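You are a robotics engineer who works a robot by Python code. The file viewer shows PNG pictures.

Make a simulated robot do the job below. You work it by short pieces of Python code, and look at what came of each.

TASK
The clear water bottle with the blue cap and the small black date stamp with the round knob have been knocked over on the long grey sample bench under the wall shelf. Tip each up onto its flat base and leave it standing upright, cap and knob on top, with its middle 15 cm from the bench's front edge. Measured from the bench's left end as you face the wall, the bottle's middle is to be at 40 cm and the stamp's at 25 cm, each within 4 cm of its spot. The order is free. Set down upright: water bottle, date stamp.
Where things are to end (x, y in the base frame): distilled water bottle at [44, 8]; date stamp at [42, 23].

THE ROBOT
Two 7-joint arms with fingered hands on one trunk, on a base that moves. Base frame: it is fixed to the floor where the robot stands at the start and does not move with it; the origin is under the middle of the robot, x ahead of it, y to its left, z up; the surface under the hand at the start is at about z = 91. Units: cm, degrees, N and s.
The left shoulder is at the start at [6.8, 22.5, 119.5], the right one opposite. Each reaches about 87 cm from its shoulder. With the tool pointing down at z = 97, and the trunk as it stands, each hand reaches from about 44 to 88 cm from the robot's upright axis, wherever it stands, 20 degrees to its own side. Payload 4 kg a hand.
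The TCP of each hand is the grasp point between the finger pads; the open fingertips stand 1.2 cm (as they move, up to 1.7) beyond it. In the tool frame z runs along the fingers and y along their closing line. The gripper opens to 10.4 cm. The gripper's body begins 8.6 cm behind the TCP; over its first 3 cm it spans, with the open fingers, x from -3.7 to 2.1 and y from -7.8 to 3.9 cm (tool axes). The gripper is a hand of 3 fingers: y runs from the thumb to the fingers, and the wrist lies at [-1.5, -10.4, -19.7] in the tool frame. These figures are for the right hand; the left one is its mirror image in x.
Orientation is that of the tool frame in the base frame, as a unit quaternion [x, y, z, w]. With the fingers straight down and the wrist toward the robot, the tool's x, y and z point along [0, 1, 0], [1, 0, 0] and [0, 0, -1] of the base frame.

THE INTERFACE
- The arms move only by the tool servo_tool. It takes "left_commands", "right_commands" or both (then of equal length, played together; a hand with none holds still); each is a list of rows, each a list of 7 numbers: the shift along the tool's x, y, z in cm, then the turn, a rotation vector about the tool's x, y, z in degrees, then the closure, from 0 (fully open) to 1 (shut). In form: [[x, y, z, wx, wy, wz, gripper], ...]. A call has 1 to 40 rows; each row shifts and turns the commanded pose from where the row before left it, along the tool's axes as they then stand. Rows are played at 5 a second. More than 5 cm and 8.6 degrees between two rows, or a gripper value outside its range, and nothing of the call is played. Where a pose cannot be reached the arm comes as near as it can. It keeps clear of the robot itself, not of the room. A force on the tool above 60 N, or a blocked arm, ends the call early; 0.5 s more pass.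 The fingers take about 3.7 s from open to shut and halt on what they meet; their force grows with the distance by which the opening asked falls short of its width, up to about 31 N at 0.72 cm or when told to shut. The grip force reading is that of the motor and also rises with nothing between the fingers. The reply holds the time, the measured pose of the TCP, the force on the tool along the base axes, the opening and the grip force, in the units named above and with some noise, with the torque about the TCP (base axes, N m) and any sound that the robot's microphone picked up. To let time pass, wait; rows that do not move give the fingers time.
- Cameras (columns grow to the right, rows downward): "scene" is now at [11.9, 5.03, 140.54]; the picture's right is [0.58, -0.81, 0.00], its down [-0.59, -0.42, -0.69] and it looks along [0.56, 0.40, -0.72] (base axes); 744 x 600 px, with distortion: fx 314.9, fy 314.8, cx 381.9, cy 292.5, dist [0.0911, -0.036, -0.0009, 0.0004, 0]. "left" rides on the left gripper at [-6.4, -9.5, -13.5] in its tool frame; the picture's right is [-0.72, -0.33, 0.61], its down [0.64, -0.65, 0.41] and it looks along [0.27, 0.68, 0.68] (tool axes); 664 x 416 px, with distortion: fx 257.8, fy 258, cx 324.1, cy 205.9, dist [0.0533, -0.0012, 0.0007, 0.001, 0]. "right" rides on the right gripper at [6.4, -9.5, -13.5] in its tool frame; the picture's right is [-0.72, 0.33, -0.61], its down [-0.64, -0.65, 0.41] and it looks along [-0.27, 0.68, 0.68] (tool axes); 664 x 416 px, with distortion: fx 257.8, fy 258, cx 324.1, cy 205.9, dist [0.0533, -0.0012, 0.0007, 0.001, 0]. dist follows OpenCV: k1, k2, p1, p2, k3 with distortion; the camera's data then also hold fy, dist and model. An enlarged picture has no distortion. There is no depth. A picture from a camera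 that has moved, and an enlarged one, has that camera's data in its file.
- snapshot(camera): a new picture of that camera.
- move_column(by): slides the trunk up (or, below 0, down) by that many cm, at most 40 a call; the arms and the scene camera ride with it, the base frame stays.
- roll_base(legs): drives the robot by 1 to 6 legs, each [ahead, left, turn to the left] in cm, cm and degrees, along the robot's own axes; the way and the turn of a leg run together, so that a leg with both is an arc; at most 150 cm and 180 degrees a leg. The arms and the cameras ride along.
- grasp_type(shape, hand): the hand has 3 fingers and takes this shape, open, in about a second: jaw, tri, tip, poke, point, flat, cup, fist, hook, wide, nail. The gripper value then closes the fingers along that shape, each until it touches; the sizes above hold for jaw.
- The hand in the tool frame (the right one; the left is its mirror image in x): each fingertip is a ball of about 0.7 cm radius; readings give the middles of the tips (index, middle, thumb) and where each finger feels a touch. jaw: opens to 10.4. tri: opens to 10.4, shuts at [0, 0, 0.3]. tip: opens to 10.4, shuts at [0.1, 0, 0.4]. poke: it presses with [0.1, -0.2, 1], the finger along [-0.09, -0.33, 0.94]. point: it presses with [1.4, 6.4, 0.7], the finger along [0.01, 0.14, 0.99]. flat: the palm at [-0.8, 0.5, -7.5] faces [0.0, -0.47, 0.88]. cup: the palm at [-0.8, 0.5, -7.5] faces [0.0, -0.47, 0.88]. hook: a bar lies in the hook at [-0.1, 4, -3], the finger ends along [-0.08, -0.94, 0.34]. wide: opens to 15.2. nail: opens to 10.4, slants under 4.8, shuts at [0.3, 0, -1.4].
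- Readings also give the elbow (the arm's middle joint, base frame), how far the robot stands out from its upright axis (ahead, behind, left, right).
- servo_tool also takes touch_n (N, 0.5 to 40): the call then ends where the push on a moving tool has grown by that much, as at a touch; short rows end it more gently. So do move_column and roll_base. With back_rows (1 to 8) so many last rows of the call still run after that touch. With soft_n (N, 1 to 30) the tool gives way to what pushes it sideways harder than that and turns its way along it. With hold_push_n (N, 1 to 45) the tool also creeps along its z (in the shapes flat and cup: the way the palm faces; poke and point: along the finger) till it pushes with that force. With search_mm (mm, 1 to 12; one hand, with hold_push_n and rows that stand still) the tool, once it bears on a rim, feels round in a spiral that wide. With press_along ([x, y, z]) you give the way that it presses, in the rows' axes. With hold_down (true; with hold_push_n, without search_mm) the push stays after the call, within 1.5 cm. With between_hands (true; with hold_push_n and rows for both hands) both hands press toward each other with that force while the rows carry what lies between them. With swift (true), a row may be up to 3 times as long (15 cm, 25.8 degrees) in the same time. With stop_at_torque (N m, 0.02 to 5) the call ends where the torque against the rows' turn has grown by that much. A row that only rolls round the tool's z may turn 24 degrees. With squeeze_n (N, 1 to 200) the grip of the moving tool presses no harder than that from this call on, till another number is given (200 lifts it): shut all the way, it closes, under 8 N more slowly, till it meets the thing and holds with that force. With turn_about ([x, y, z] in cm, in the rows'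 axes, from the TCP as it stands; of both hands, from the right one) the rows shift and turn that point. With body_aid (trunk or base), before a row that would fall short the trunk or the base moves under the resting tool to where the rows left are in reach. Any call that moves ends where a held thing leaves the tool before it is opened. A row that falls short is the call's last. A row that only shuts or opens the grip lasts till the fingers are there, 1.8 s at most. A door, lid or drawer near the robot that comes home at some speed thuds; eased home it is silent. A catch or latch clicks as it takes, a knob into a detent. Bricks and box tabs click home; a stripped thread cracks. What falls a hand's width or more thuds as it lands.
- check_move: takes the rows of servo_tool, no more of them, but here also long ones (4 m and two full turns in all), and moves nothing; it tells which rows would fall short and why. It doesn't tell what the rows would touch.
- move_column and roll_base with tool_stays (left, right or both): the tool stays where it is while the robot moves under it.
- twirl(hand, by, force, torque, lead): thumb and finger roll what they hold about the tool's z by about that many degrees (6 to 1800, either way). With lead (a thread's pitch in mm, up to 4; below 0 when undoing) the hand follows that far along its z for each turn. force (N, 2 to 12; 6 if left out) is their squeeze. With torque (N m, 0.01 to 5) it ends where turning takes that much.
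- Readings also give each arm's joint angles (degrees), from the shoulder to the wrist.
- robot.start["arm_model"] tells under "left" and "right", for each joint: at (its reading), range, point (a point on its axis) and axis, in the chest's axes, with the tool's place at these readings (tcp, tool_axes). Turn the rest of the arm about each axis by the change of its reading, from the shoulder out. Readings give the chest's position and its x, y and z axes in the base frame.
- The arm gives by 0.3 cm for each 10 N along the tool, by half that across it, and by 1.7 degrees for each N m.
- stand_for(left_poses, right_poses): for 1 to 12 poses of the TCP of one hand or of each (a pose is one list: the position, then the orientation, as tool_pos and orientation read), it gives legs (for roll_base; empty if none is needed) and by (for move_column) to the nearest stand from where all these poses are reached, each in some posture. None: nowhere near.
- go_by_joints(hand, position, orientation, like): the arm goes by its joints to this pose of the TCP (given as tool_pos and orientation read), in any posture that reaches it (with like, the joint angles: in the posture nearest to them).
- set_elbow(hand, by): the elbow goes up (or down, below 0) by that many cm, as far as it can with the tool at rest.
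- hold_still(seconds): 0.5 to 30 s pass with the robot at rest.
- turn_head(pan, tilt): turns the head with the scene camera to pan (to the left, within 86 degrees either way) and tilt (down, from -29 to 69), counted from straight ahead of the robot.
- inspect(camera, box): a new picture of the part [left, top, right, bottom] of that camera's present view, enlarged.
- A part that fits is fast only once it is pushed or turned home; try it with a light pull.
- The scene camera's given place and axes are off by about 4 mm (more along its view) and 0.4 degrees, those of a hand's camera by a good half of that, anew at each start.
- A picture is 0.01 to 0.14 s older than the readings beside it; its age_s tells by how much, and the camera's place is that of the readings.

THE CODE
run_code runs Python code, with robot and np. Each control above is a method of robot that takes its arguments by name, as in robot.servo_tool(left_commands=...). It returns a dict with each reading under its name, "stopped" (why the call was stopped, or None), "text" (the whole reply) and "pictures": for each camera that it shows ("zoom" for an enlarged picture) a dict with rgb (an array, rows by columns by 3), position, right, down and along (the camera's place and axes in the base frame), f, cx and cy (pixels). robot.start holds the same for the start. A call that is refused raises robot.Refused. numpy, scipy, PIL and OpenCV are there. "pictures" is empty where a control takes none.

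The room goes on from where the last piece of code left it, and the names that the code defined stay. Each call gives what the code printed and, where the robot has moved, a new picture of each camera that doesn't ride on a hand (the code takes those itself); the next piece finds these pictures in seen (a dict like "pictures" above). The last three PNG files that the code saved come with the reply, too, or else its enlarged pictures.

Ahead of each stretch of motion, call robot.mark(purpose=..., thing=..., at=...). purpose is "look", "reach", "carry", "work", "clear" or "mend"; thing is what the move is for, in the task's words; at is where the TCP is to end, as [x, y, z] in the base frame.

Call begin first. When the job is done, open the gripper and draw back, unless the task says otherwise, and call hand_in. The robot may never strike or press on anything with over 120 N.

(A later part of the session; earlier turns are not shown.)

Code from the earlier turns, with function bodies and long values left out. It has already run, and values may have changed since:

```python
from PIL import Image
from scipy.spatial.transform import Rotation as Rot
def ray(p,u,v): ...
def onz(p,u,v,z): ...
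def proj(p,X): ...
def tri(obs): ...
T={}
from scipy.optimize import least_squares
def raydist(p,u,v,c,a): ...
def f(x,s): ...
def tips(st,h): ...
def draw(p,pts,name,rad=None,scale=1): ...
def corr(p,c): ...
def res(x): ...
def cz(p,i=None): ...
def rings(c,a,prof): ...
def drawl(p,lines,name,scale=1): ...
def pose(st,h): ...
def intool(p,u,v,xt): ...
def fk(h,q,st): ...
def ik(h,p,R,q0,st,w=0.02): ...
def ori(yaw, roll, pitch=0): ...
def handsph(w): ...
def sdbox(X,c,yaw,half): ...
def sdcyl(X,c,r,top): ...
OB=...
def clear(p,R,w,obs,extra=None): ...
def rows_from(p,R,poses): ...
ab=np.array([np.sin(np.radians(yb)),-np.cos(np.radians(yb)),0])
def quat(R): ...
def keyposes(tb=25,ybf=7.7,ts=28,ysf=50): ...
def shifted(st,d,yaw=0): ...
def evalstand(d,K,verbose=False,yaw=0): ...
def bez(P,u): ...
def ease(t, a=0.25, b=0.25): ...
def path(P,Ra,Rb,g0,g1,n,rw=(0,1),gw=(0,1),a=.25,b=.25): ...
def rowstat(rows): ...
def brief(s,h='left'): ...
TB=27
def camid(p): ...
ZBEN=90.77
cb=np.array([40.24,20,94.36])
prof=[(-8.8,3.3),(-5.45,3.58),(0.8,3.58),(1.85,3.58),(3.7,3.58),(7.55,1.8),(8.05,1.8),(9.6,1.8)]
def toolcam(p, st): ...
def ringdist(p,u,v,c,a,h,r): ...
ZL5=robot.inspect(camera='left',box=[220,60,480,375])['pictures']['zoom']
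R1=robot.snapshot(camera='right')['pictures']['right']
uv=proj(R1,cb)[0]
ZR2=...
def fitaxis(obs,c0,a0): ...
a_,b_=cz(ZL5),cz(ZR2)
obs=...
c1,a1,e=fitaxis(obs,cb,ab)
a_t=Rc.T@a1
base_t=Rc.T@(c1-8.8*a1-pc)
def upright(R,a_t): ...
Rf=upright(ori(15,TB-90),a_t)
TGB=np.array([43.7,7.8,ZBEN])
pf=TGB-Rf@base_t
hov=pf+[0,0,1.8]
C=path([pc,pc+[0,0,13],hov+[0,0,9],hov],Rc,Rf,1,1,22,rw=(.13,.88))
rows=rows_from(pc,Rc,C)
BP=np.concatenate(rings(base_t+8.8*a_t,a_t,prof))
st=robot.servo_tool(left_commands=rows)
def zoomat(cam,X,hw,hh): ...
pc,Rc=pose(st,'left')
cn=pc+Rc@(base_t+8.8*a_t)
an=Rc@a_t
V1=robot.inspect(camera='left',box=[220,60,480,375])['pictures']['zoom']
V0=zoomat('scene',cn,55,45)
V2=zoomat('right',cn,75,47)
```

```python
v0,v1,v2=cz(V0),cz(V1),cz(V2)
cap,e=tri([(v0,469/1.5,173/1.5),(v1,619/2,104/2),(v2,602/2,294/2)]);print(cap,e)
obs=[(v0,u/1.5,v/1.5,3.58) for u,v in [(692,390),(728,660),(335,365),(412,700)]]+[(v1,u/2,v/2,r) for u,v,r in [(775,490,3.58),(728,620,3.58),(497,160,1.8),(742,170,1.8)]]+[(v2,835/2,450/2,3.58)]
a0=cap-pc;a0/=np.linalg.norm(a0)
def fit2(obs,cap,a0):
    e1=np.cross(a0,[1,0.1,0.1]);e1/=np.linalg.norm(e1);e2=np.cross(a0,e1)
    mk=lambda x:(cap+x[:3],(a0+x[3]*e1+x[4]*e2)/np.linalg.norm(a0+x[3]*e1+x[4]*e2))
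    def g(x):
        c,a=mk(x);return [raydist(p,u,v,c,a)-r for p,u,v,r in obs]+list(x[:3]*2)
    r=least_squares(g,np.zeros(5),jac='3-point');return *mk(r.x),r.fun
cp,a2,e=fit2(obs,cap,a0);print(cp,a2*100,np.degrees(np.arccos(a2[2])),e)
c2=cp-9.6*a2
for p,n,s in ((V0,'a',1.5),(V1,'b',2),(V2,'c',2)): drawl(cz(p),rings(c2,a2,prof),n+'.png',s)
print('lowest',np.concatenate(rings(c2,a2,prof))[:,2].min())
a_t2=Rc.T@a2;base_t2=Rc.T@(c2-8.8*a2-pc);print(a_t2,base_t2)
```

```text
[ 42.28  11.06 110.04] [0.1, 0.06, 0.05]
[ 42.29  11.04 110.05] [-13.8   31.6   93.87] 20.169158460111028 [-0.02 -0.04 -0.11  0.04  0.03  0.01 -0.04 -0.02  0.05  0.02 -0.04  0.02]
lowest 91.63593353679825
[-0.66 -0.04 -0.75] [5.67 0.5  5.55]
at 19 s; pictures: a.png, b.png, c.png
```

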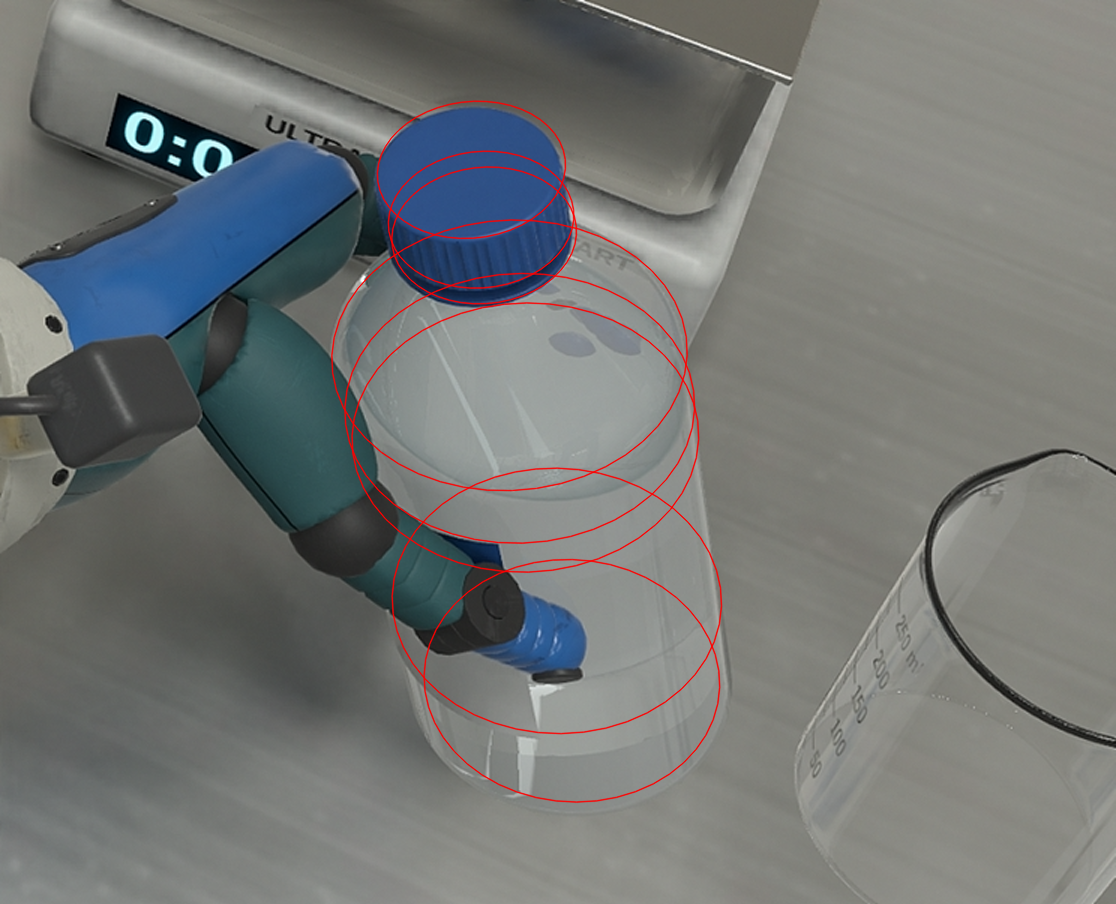

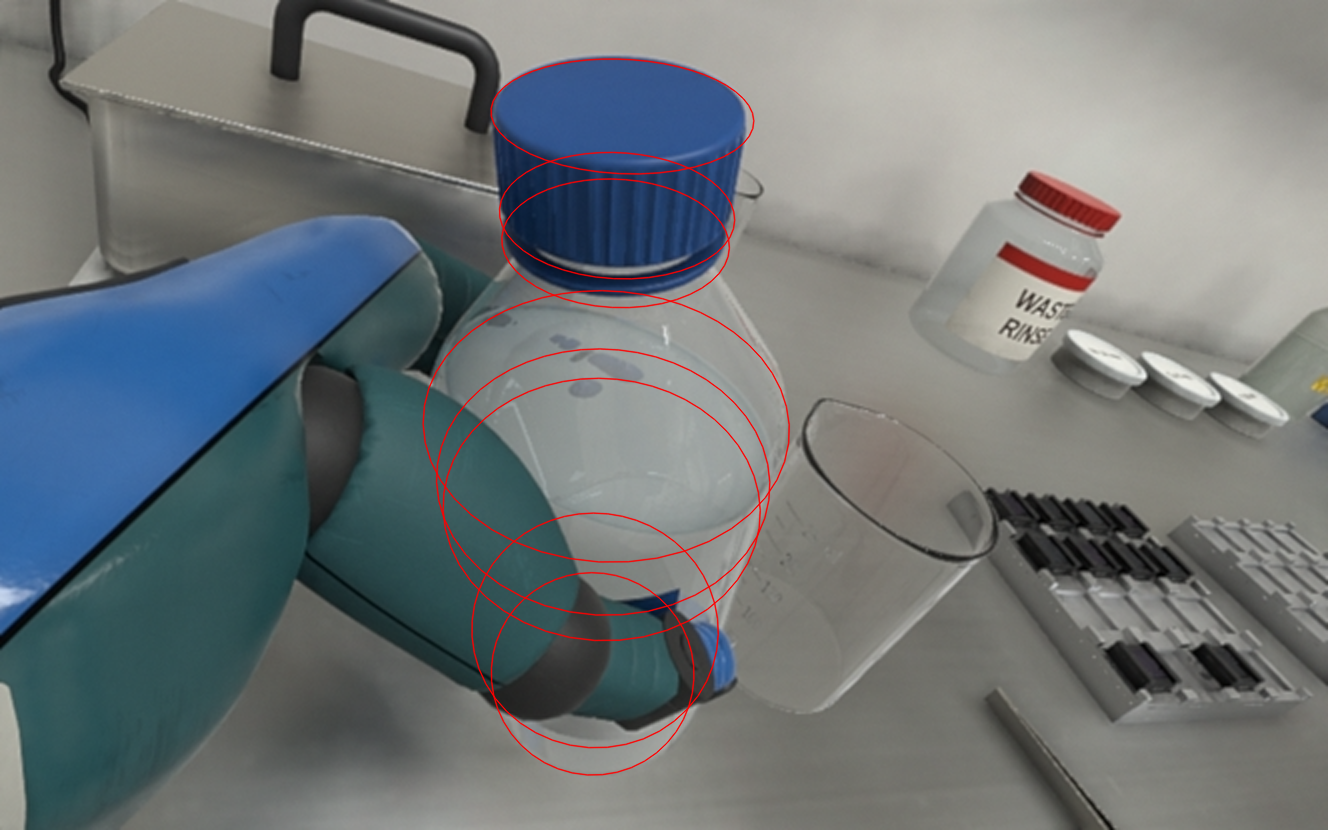

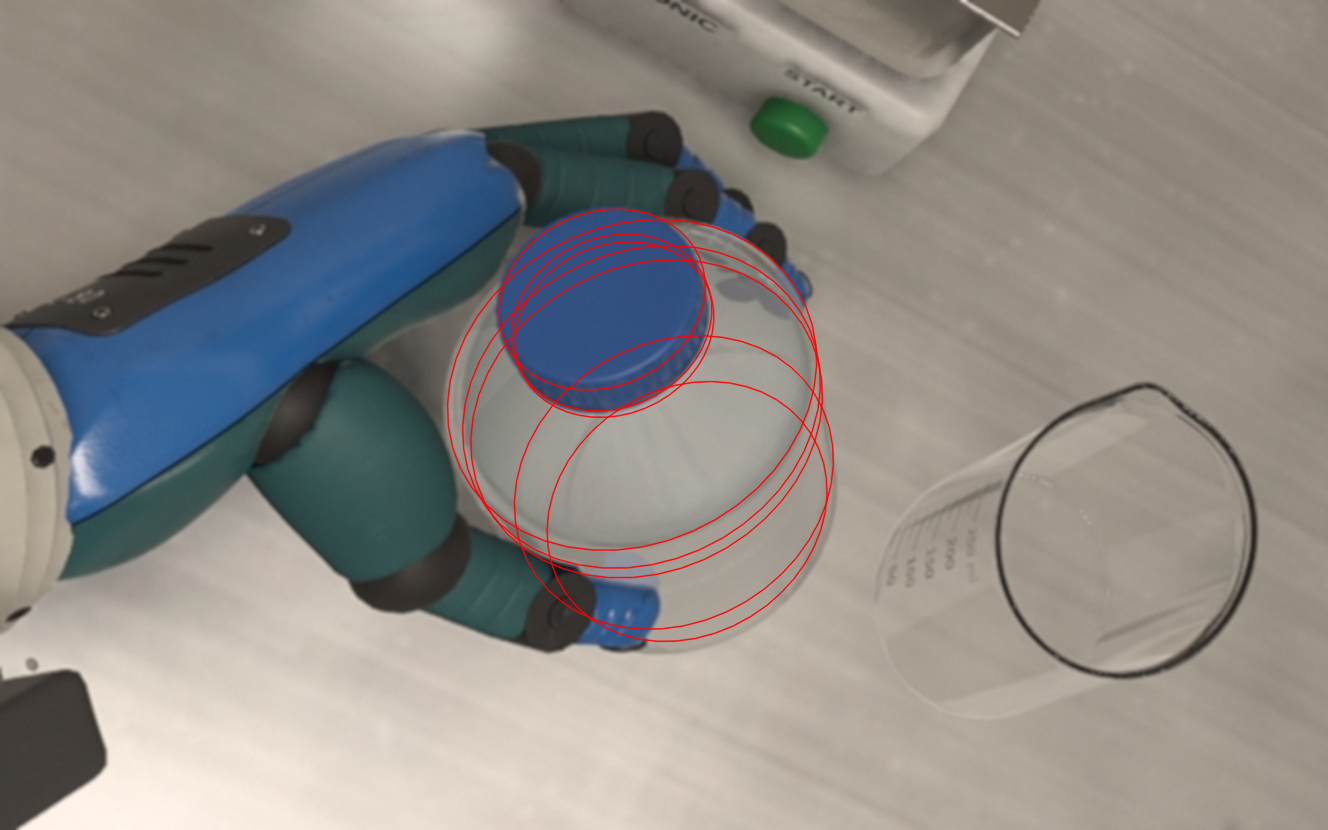

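```python
def armsph(q,st):
    pts=fk('left',q,st)[2];e,w=pts[3],pts[5]
    return np.array([[*(w+(e-w)*u),4.3] for u in np.linspace(0,1,10)])
for dy in (0,8,15):
    Rf2=Rot.from_euler('z',dy,degrees=True).as_matrix()@upright(Rc,a_t2);pf2=TGB-Rf2@base_t2
    q=np.array(st['left_joint angles'])
    back=-Rf2[:,2].copy()
    for p in (pf2,pf2+back*3+[0,0,1],pf2+back*6+[0,0,3]):
        q,e=ik('left',p,Rf2,q,st);print(dy,p,Rf2[:,2],q.round(),clear(p,Rf2,10.4,OB,armsph(q,st)))
Rf2=Rot.from_euler('z',8,degrees=True).as_matrix()@upright(Rc,a_t2);pf2=TGB-Rf2@base_t2
D=path([pc,pc,pf2+[0,0,1.0]],Rc,Rf2,1,1,6)
rows=rows_from(pc,Rc,D);print(rowstat(rows))
BP=np.concatenate(rings(base_t2+8.8*a_t2,a_t2,prof))
print([round((p+BP@R.T)[:,2].min(),2) for p,R,_ in D])
print(robot.check_move(left_commands=rows)['text'])
```

```text
0 [43.66  7.19 98.7 ] [ 0.15 -0.65 -0.75] [ 17.  32. -34. 100.  22. -45.  75.] {'bench': 6.0, 'box': 14.7, 'clean': 4.3, 'beaker': 6.8}
0 [ 43.22   9.13 101.94] [ 0.15 -0.65 -0.75] [ 17.  36. -32. 105.  26. -48.  75.] {'bench': 9.2, 'box': 16.2, 'clean': 4.5, 'beaker': 8.7}
0 [ 42.77  11.07 106.19] [ 0.15 -0.65 -0.75] [ 17.  40. -28. 111.  31. -53.  75.] {'bench': 13.5, 'box': 18.9, 'clean': 5.4, 'beaker': 11.6}
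8 [43.75  7.19 98.7 ] [ 0.24 -0.62 -0.75] [ 13.  25. -30. 102.  11. -50.  81.] {'bench': 6.0, 'box': 15.9, 'clean': 4.5, 'beaker': 7.2}
8 [ 43.04   9.05 101.94] [ 0.24 -0.62 -0.75] [ 13.  29. -28. 108.  15. -54.  80.] {'bench': 9.2, 'box': 17.1, 'clean': 5.1, 'beaker': 9.1}
8 [ 42.33  10.91 106.19] [ 0.24 -0.62 -0.75] [ 13.  33. -25. 115.  19. -60.  80.] {'bench': 13.5, 'box': 19.1, 'clean': 6.1, 'beaker': 12.0}
15 [43.82  7.2  98.7 ] [ 0.31 -0.59 -0.75] [ 11.  20. -28. 103.   2. -54.  85.] {'bench': 6.0, 'box': 17.2, 'clean': 4.6, 'beaker': 6.5}
15 [ 42.89   8.96 101.94] [ 0.31 -0.59 -0.75] [ 10.  23. -26. 110.   5. -59.  84.] {'bench': 9.2, 'box': 18.3, 'clean': 5.4, 'beaker': 8.4}
15 [ 41.96  10.72 106.19] [ 0.31 -0.59 -0.75] [ 11.  26. -23. 117.   9. -65.  84.] {'bench': 13.5, 'box': 19.2, 'clean': 6.6, 'beaker': 11.4}
(6, np.float64(0.24), np.float64(4.52))
[np.float64(91.66), np.float64(91.72), np.float64(91.75), np.float64(91.75), np.float64(91.76), np.float64(91.77)]
every row is in reach
left fingertips at the last pose, as now bent (base frame): [[47.6, 8.0, 99.6], [47.3, 9.3, 98.6], [40.5, 5.5, 99.6]]
at 19 s; pictures: scene
```

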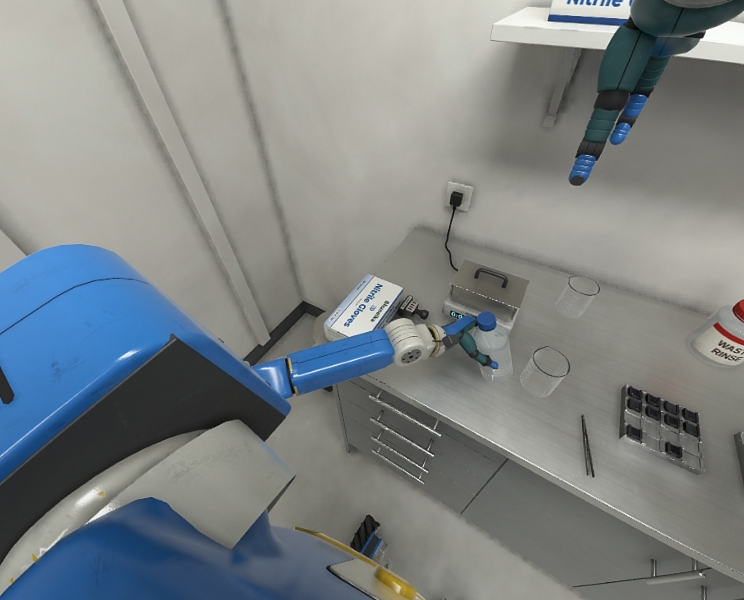

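```python
Rf2=upright(Rc,a_t2);pf2=TGB-Rf2@base_t2
D=path([pc,pc,pf2+[0,0,0.9]],Rc,Rf2,1,1,6)
rows=rows_from(pc,Rc,D);print(rowstat(rows))
robot.mark(purpose='carry',thing='water bottle',at=[float(v) for v in pf2])
st=robot.servo_tool(left_commands=rows);brief(st)
pc,Rc=pose(st,'left');cn=pc+Rc@(base_t2+8.8*a_t2);an=Rc@a_t2;print(cn,an*100)
V1=robot.inspect(camera='left',box=[220,60,480,375])['pictures']['zoom'];V1['cid']=1
V0=zoomat('scene',cn,55,45);V2=zoomat('right',cn,75,47)
for p,n,s in ((V0,'a',1.5),(V1,'b',2),(V2,'c',2)): drawl(cz(p),rings(cn,an,prof),n+'.png',s)
```

```text
(6, np.float64(0.27), np.float64(4.2))
stopped: None
clock: 20.8
left_tool_pos: [43.69, 7.18, 99.56]
left_orientation: [0.559, 0.748, -0.228, 0.276]
left_ft_force: [-0.2, -0.1, -5.0]
left_torque: [0.0, 0.04, 0.0]
left_finger_gap: 6.19
left_grasp_force: 25.0
left_shape: jaw
left_fingertips: [[-0.66, 3.86, 0.48], [1.17, 4.23, 0.34], [-0.1, -3.6, 0.47]]
left_touch: [[-0.42, 3.43, 0.22], [1.06, 3.83, 0.42], [-0.02, -3.05, 0.29]]
left_joint angles: [16.5, 31.1, -32.5, 102.3, 21.7, -46.8, 74.8]
left_elbow: [3.82, 36.98, 112.21]
left joints allow a turn about the tool's z of: [300.0, -140.0]
robot x, y, heading: [-15.06, 0.02, -0.0]
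chest position: [-14.59, 0.14, 138.4]
[ 43.72   7.79 100.43] [ -0.8   0.6 100. ]
at 21 s; pictures: scene, a.png, b.png, c.png
```

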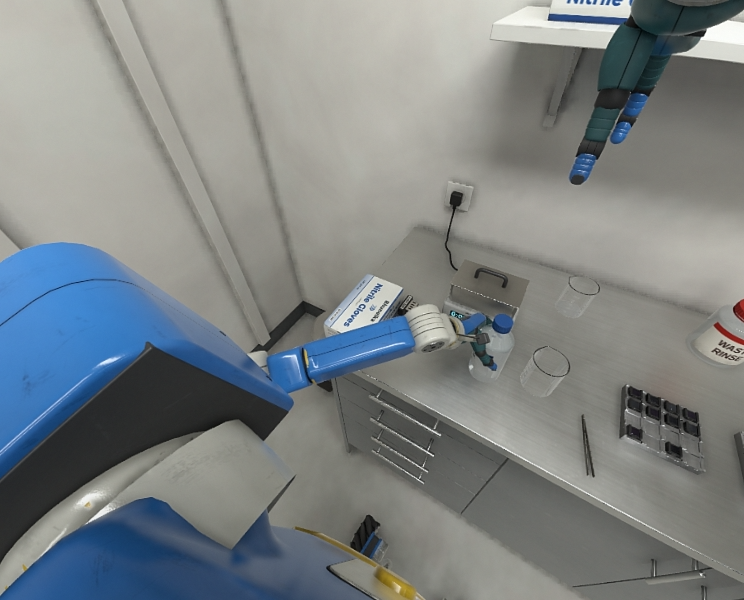

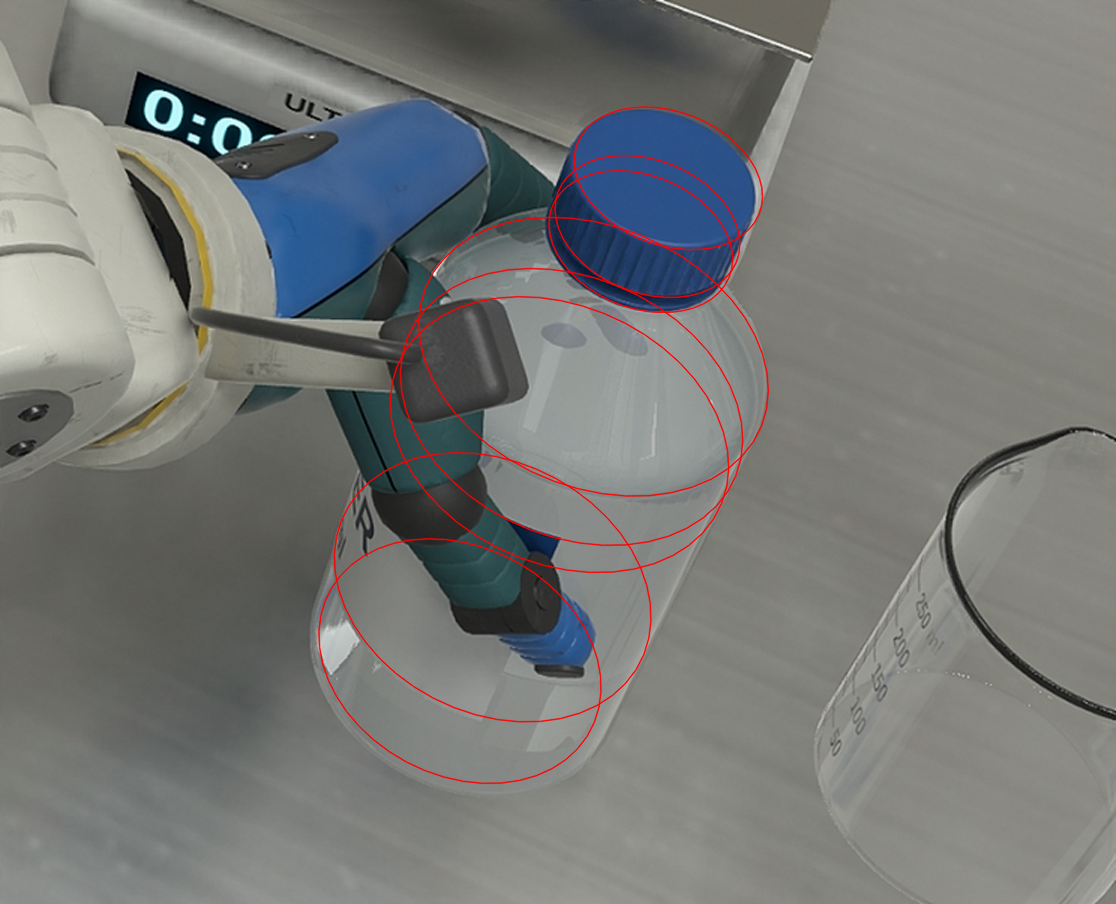

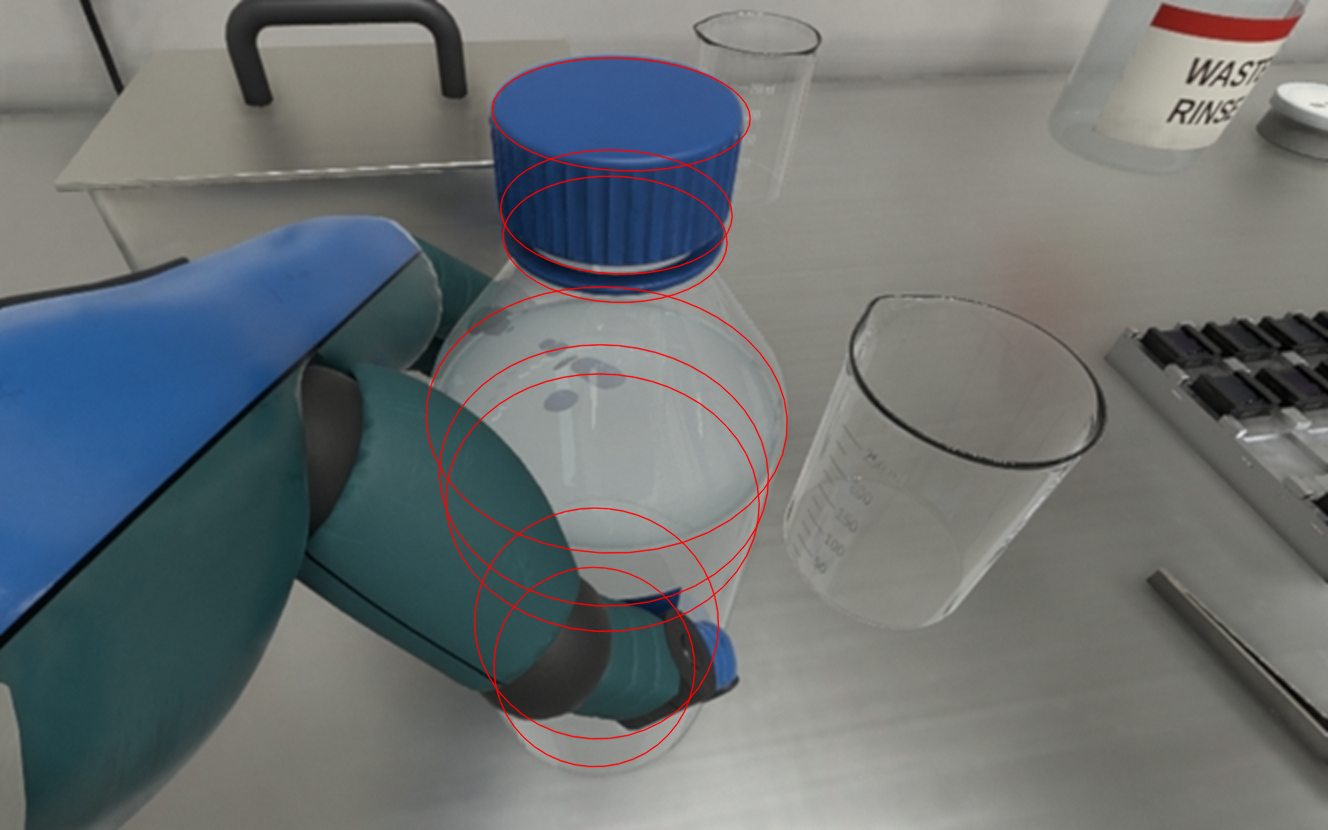

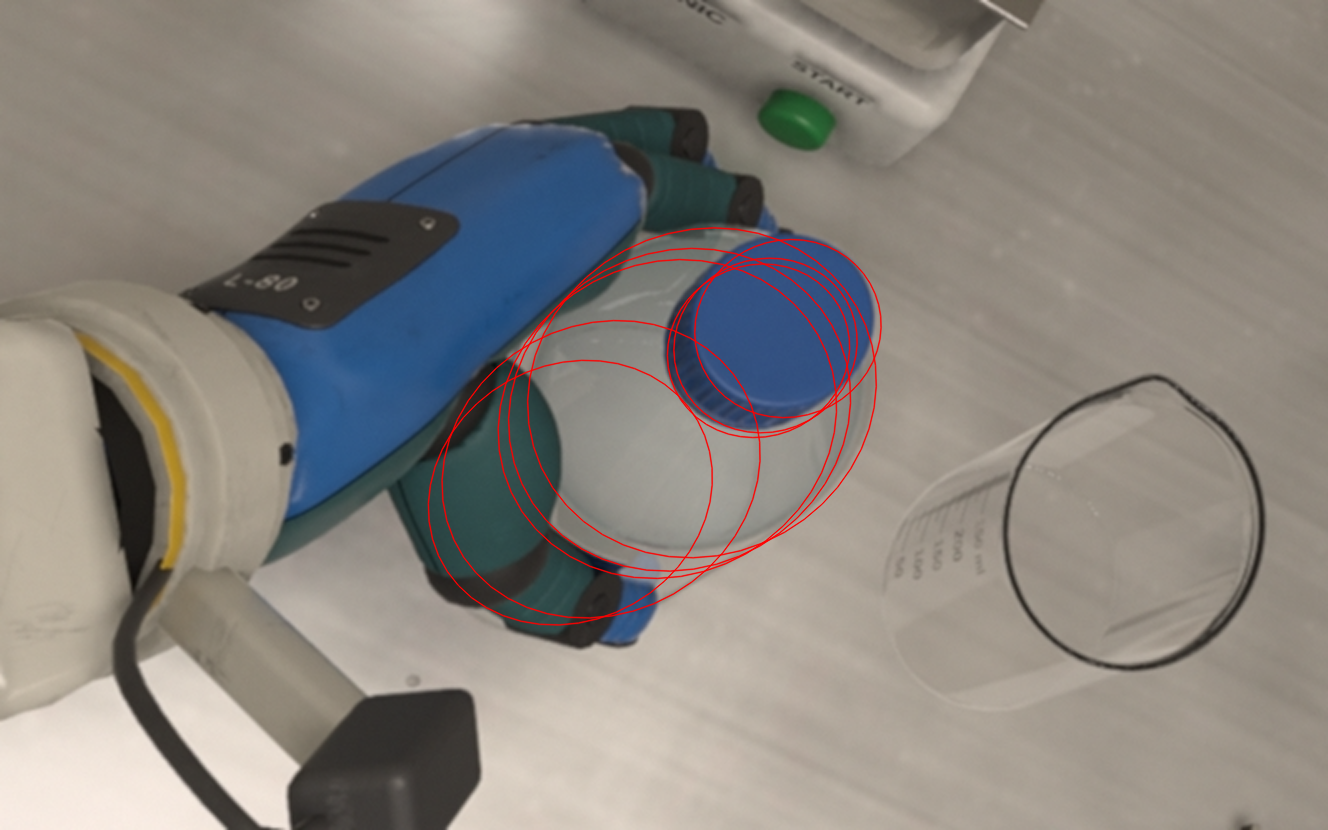

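```python
E=[(pc+[0,0,-0.2*i],Rc,1) for i in range(1,10)]
st=robot.servo_tool(left_commands=rows_from(pc,Rc,E),touch_n=3.5);brief(st)
pc,Rc=pose(st,'left');print('base',pc+Rc@base_t2)
```

```text
stopped: stopped in row 5 (left hand): the force on the tool changed by as much as was asked; the commanded pose now lies on the row's line, as far along as the tool got
clock: 22.4
left_tool_pos: [43.76, 7.04, 99.09]
left_orientation: [0.56, 0.749, -0.229, 0.271]
left_ft_force: [-1.4, 0.0, -2.4]
left_torque: [-0.03, 0.01, -0.03]
left_finger_gap: 6.16
left_grasp_force: 25.2
left_shape: jaw
left_fingertips: [[-0.66, 3.86, 0.48], [1.17, 4.23, 0.34], [-0.09, -3.67, 0.36]]
left_touch: [[-0.51, 3.54, 0.09], [1.14, 3.72, 0.49], [0.01, -3.1, 0.3]]
left_joint angles: [16.6, 30.8, -32.7, 101.5, 21.7, -46.7, 74.5]
left_elbow: [3.96, 36.82, 112.1]
left joints allow a turn about the tool's z of: [300.0, -140.0]
robot x, y, heading: [-15.06, 0.02, -0.0]
chest position: [-14.64, 0.14, 138.4]
stopped in row 5 (left hand): the force on the tool changed by as much as was asked; the commanded pose now lies on the row's line, as far along as the tool got
base [43.79  7.64 91.16]
at 22 s; pictures: scene
```

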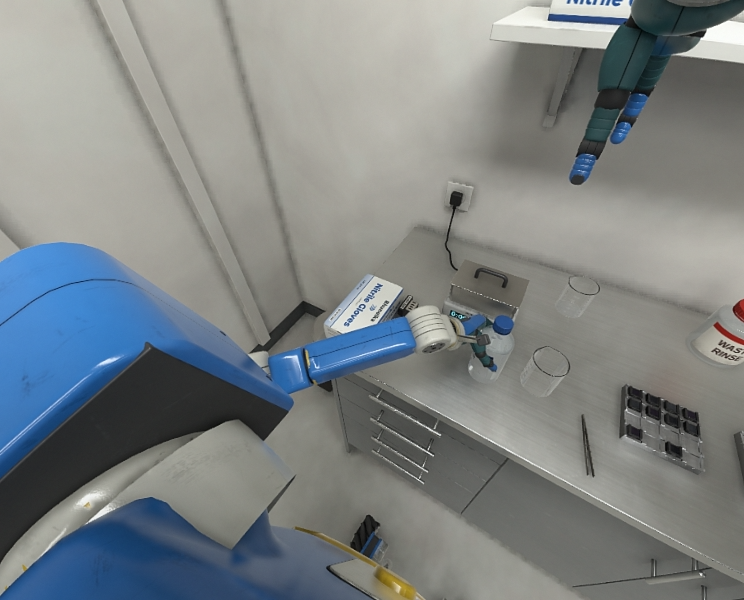

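```python
OB={'bench':lambda X:sdbox(X,(59,3,45),5.5,(30,46,ZBEN-45)),
'box':lambda X:sdbox(X,(39.5,40.0,94.0),6,(10.6,5.95,3.35)),
'clean':lambda X:sdbox(X,(60.2,15.9,97.0),6,(5.9,8.9,6.1)),
'beaker':lambda X:sdcyl(X,(47.7,-3.4),4,100.6)}
OBb={'bottle':lambda X:np.minimum(np.minimum(sdcyl(X,(43.8,7.7),3.6,104.0),sdcyl(X,(43.8,7.7),2.7,105.7)),sdcyl(X,(43.8,7.7),1.9,109.5))}
YS=4.5;TS=27
a_s=np.array([np.sin(np.radians(YS)),-np.cos(np.radians(YS)),0])
pinch=np.array([49.49,31.3,92.28]);Rs=ori(YS,TS);gs=pinch-Rs[:,2]*0.4
pres=gs+[-0.5,0,6.5]
Fp=path([pc,pc+[-3,10,6],pres+[-7,-3,6],pres],Rc,Rs,0,0,18,rw=(.22,1))
rows=rows_from(pc,Rc,Fp);print(rowstat(rows))
q=np.array(st['left_joint angles'])
for p,R,_ in Fp:
    q,e=ik('left',p,R,q,st);print(p,clear(p,R,10.4,{**OB,**OBb},armsph(q,st)))
print('grasp',clear(gs,Rs,6,{**OB,**OBb}),[clear(gs+[0,0,h],Rs,7,{**OB,**OBb})['clean'] for h in (1,2,3,4,5)])
print(robot.check_move(left_commands=rows)['text'])
```

```text
(18, np.float64(2.37), np.float64(6.19))
[43.69  7.29 99.24] {'bench': 6.5, 'box': 15.2, 'clean': 4.5, 'beaker': 7.1, 'bottle': -0.2}
[43.48  8.03 99.66] {'bench': 6.9, 'box': 15.3, 'clean': 4.7, 'beaker': 7.8, 'bottle': 0.1}
[ 43.16   9.28 100.33] {'bench': 7.6, 'box': 15.4, 'clean': 4.9, 'beaker': 9.0, 'bottle': 0.9}
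[ 42.8   11.03 101.15] {'bench': 8.4, 'box': 15.6, 'clean': 5.0, 'beaker': 10.7, 'bottle': 2.0}
[ 42.47  13.21 102.01] {'bench': 9.3, 'box': 15.1, 'clean': 5.2, 'beaker': 12.9, 'bottle': 3.6}
[ 42.27  15.43 102.71] {'bench': 10.1, 'box': 14.4, 'clean': 5.3, 'beaker': 15.1, 'bottle': 5.0}
[ 42.24  17.6  103.21] {'bench': 10.7, 'box': 14.0, 'clean': 5.1, 'beaker': 17.3, 'bottle': 6.6}
[ 42.35  19.7  103.51] {'bench': 11.1, 'box': 13.0, 'clean': 4.8, 'beaker': 19.3, 'bottle': 8.3}
[ 42.63  21.7  103.61] {'bench': 11.4, 'box': 11.6, 'clean': 4.3, 'beaker': 21.2, 'bottle': 10.0}
[ 43.08  23.6  103.52] {'bench': 11.4, 'box': 10.1, 'clean': 3.7, 'beaker': 23.0, 'bottle': 11.6}
[ 43.69  25.35 103.23] {'bench': 11.3, 'box': 8.6, 'clean': 3.4, 'beaker': 24.6, 'bottle': 13.1}
[ 44.47  26.95 102.74] {'bench': 10.8, 'box': 7.2, 'clean': 3.7, 'beaker': 25.4, 'bottle': 12.7}
[ 45.43  28.36 102.05] {'bench': 10.1, 'box': 5.9, 'clean': 4.1, 'beaker': 24.3, 'bottle': 11.6}
[ 46.53  29.53 101.19] {'bench': 9.3, 'box': 4.8, 'clean': 4.2, 'beaker': 22.9, 'bottle': 10.3}
[ 47.54  30.32 100.37] {'bench': 8.4, 'box': 4.3, 'clean': 3.8, 'beaker': 21.4, 'bottle': 9.0}
[48.33 30.8  99.71] {'bench': 7.7, 'box': 3.6, 'clean': 3.2, 'beaker': 19.9, 'bottle': 7.6}
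[48.83 31.04 99.28] {'bench': 7.2, 'box': 3.2, 'clean': 2.7, 'beaker': 18.9, 'bottle': 6.9}
[49.   31.12 99.14] {'bench': 7.1, 'box': 3.1, 'clean': 2.5, 'beaker': 18.6, 'bottle': 6.7}
grasp {'bench': 0.6, 'box': 2.8, 'clean': 1.5, 'beaker': 16.3, 'bottle': 4.8} [1.5, 1.5, 1.5, 1.5, 1.7]
every row is in reach
left fingertips at the last pose, as now bent (base frame): [[52.9, 31.2, 98.5], [53.0, 32.6, 99.4], [45.3, 31.0, 98.8]]
at 22 s; pictures: scene
```

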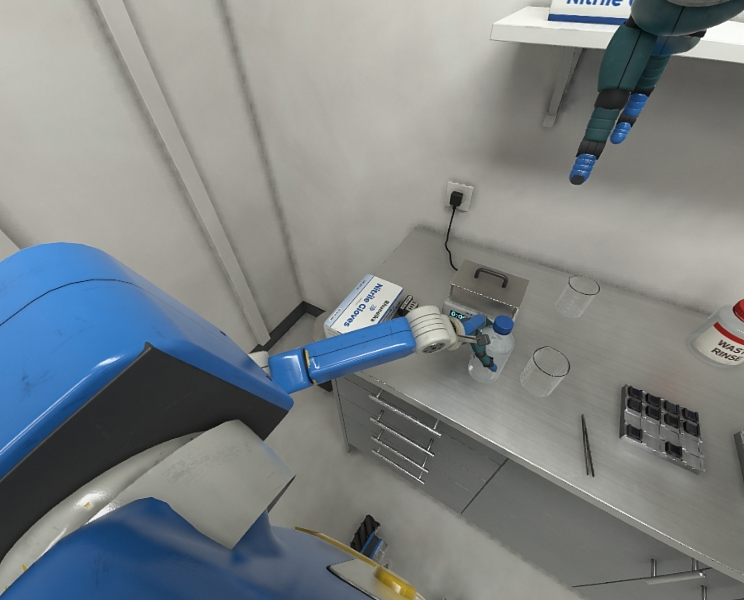

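```python
robot.mark(purpose='clear',thing='water bottle',at=[float(v) for v in pc])
st=robot.servo_tool(left_commands=rows_from(pc,Rc,[(pc+[0,0,-0.06],Rc,1)])+[[0,0,0,0,0,0,0.0]]);brief(st)
pc,Rc=pose(st,'left')
V1=robot.inspect(camera='left',box=[220,60,480,375])['pictures']['zoom'];V1['cid']=1
drawl(cz(V1),rings(np.array([43.8,7.7,99.95]),np.array([0,0,1.]),prof),'a.png',2)
if st['left_finger_gap']>10 and not st.get('left_touch') and not st['stopped']:
    Fp=path([pc,pc+[-2.7,11,5],pres+[-7,-3,6],pres],Rc,Rs,0,0,16,rw=(.22,1))
    rows=rows_from(pc,Rc,Fp);print(rowstat(rows))
    robot.mark(purpose='reach',thing='date stamp',at=[float(v) for v in gs])
    st=robot.servo_tool(left_commands=rows);print(st['stopped'])
    if not st['stopped']:
        st=robot.grasp_type(shape='tip',hand='left')
    brief(st)
    L3=robot.snapshot(camera='left')['pictures']['left'];L3['cid']=1
    lab=[np.array([T['label_'+c] for c in 'abcda']),np.array([T['mc_low'],T['metalcorner'],T['mc_far']])]
    drawl(cz(L3),lab,'b.png',2)
    V2=zoomat('right',pres+[0,-4,0],75,47);drawl(cz(V2),lab,'c.png',2)
```

```text
stopped: None
clock: 24.4
left_tool_pos: [43.63, 7.16, 99.06]
left_orientation: [0.559, 0.749, -0.228, 0.273]
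left_ft_force: [0.4, 0.3, -0.2]
left_torque: [0.03, 0.0, -0.01]
left_finger_gap: 10.09
left_grasp_force: 0.1
left_shape: jaw
left_fingertips: [[-0.57, 5.77, 0.38], [1.05, 5.95, 0.36], [-0.02, -5.99, 0.23]]
left_joint angles: [16.6, 30.8, -32.7, 101.3, 21.7, -46.5, 74.4]
left_elbow: [4.02, 37.05, 112.23]
left joints allow a turn about the tool's z of: [300.0, -150.0]
robot x, y, heading: [-15.06, 0.02, -0.0]
chest position: [-14.61, 0.06, 138.33]
(16, np.float64(2.71), np.float64(6.98))
None
stopped: None
clock: 28.9
left_tool_pos: [49.12, 31.09, 99.12]
left_orientation: [0.662, 0.713, 0.157, -0.169]
left_ft_force: [0.4, 0.6, 0.4]
left_torque: [0.01, -0.03, 0.02]
left_finger_gap: 10.33
left_grasp_force: 0.2
left_shape: tip
left_fingertips: [[-0.05, 5.81, 0.34], [0.96, -0.18, -4.6], [-0.02, -5.99, 0.23]]
left_joint angles: [39.7, 46.2, -50.4, 87.7, 15.5, -75.8, 44.4]
left_elbow: [13.53, 41.44, 122.53]
robot x, y, heading: [-15.06, 0.02, -0.0]
chest position: [-14.66, 0.16, 138.31]
at 29 s; pictures: scene, a.png, b.png, c.png
```

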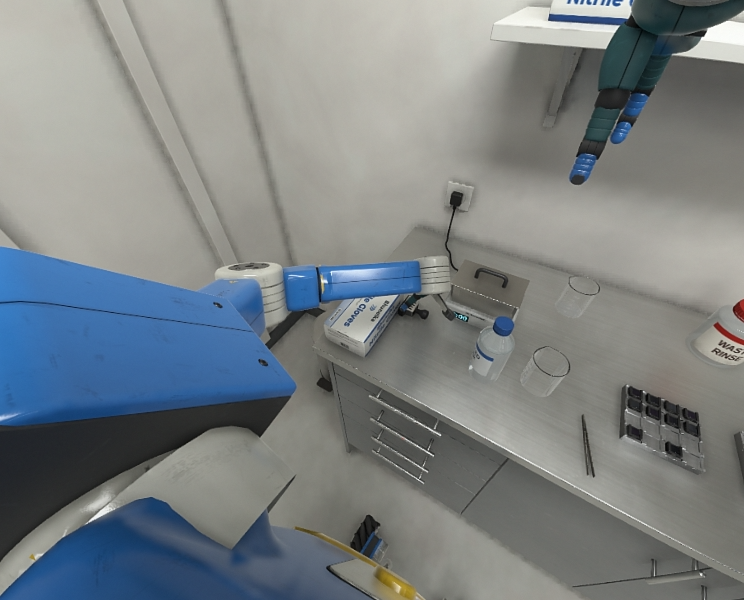

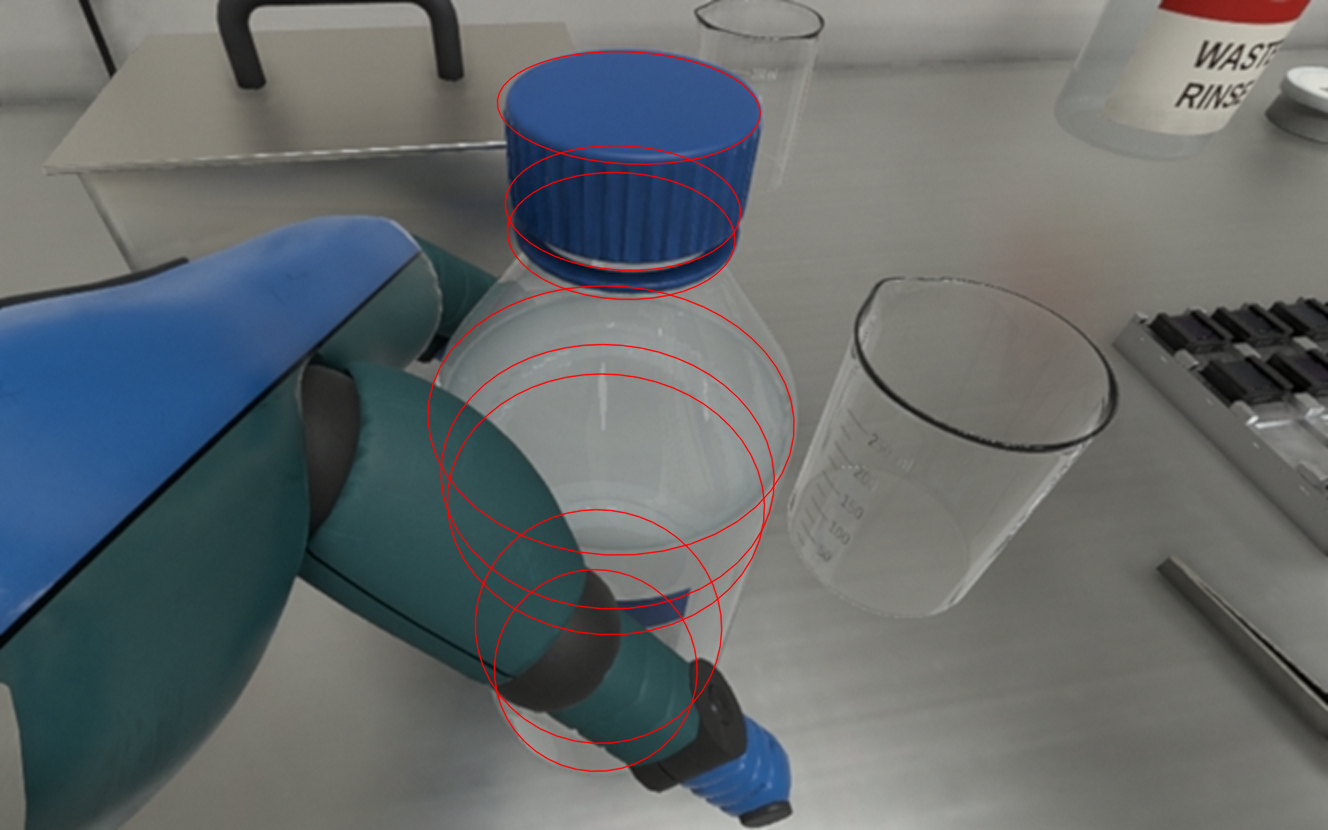

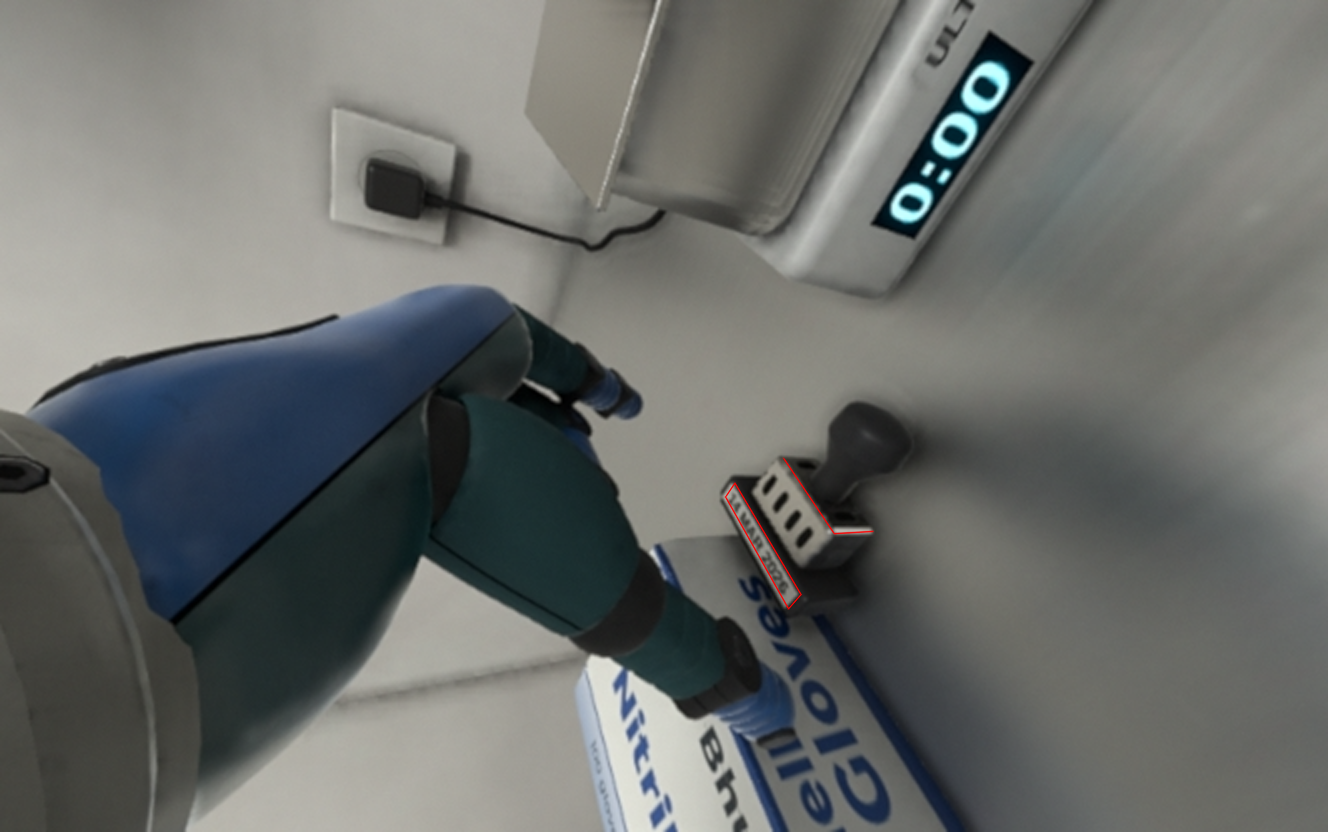

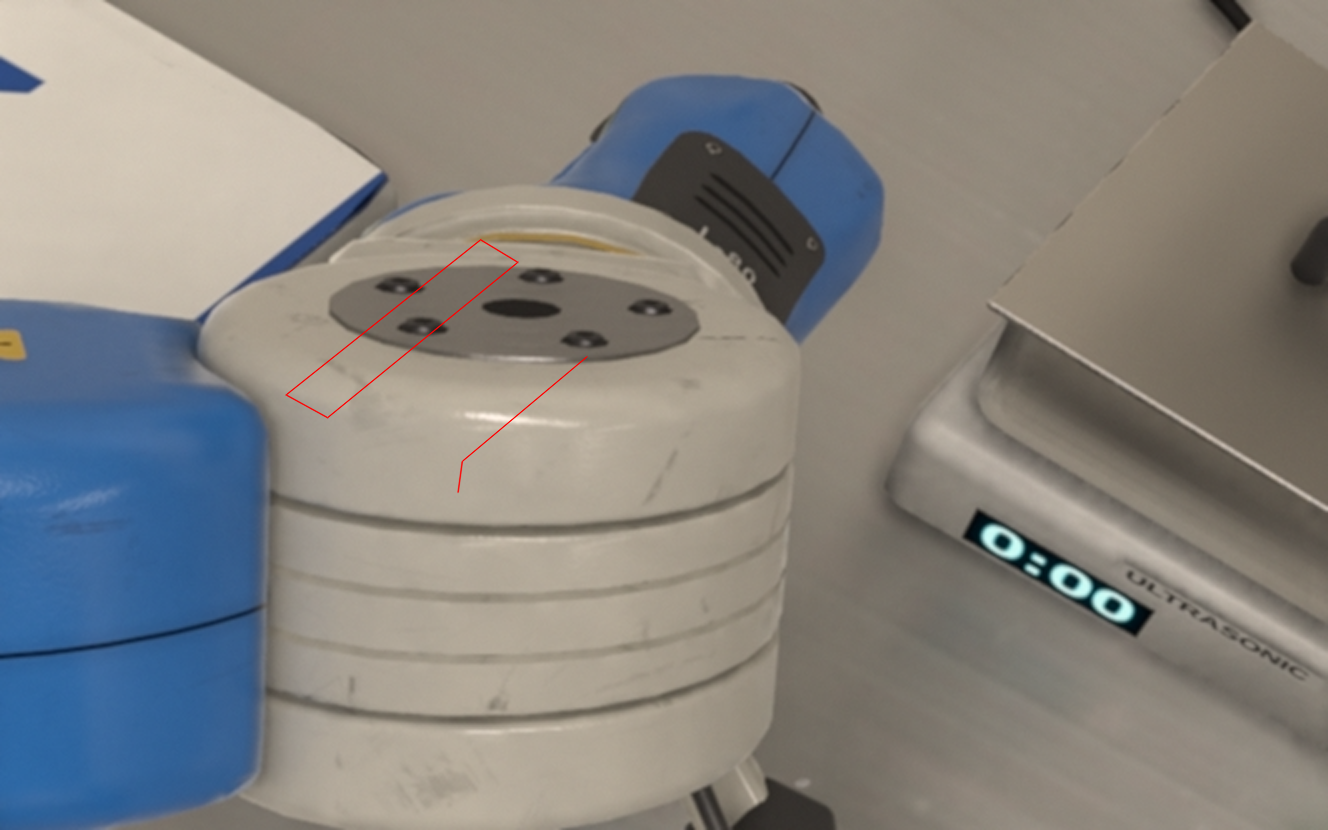

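```python
pc,Rc=pose(st,'left')
pinch=np.array([49.49,31.3,92.38]);gs=pinch-Rs[:,2]*0.38
G=path([pc,gs+[0,0,3],gs],Rc,Rs,0,0.38,8,gw=(0,.85),a=.25,b=.5)
tc=toolcam(L3,st)
print([(proj(tc,R.T@(T['lidFL']-p))[0]*2).round() for p,R,_ in G])
rows=rows_from(pc,Rc,G);print(rowstat(rows))
robot.mark(purpose='reach',thing='date stamp',at=[float(v) for v in gs])
st=robot.servo_tool(left_commands=rows,squeeze_n=15);brief(st)
tp=tips(st,'left');print(tp,(tp[0]+tp[2])/2,pinch)
if not st['stopped'] and np.linalg.norm((tp[0]+tp[2])/2-pinch)<0.4 and not st.get('left_touch'):
    st=robot.servo_tool(left_commands=[[0,0,0,0,0,0,1.0]],squeeze_n=15);brief(st)
V1=robot.inspect(camera='left',box=[250,170,430,330])['pictures']['zoom'];V1['cid']=1
drawl(cz(V1),lab,'a.png',2)
```

```text
[array([596., 206.]), array([560., 197.]), array([508., 183.]), array([450., 167.]), array([394., 152.]), array([351., 140.]), array([324., 132.]), array([314., 129.])]
(8, np.float64(1.32), np.float64(0.06))
stopped: None
clock: 31.0
left_tool_pos: [49.59, 31.1, 92.78]
left_orientation: [0.659, 0.715, 0.158, -0.171]
left_ft_force: [1.0, 0.0, -0.7]
left_torque: [0.01, -0.01, 0.01]
left_finger_gap: 6.05
left_grasp_force: 0.1
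left_shape: tip
left_fingertips: [[0.04, 3.38, 0.47], [0.85, -0.46, -4.76], [0.02, -3.75, 0.31]]
left_joint angles: [38.3, 40.8, -53.8, 77.2, 10.5, -68.4, 47.7]
left_elbow: [13.54, 39.26, 120.29]
left joints allow a turn about the tool's z of: [100.0, -80.0]
robot x, y, heading: [-15.06, 0.02, -0.0]
chest position: [-14.73, 0.2, 138.37]
[[52.94 31.62 92.38]
 [49.24 29.67 97.41]
 [45.84 30.95 92.51]] [49.39 31.29 92.45] [49.49 31.3  92.38]
stopped: None
clock: 32.8
left_tool_pos: [49.59, 31.13, 92.77]
left_orientation: [0.659, 0.715, 0.158, -0.171]
left_ft_force: [0.5, 0.1, 0.2]
left_mean force: [-0.11, -0.15, 0.27]
left_torque: [0.01, 0.04, 0.0]
left_finger_gap: 2.94
left_grasp_force: 14.9
left_shape: tip
left_fingertips: [[0.11, 2.05, 0.34], [0.93, -0.45, -5.32], [0.03, -2.82, 0.28]]
left_touch: [[0.1, 1.61, 0.43], -, [0.0, -2.38, 0.23]]
left_joint angles: [38.3, 40.9, -53.8, 77.2, 10.5, -68.4, 47.7]
left_elbow: [13.54, 39.26, 120.29]
left joints allow a turn about the tool's z of: [100.0, -80.0]
robot x, y, heading: [-15.06, 0.02, -0.0]
chest position: [-14.72, 0.2, 138.37]
at 33 s; pictures: scene, a.png
```

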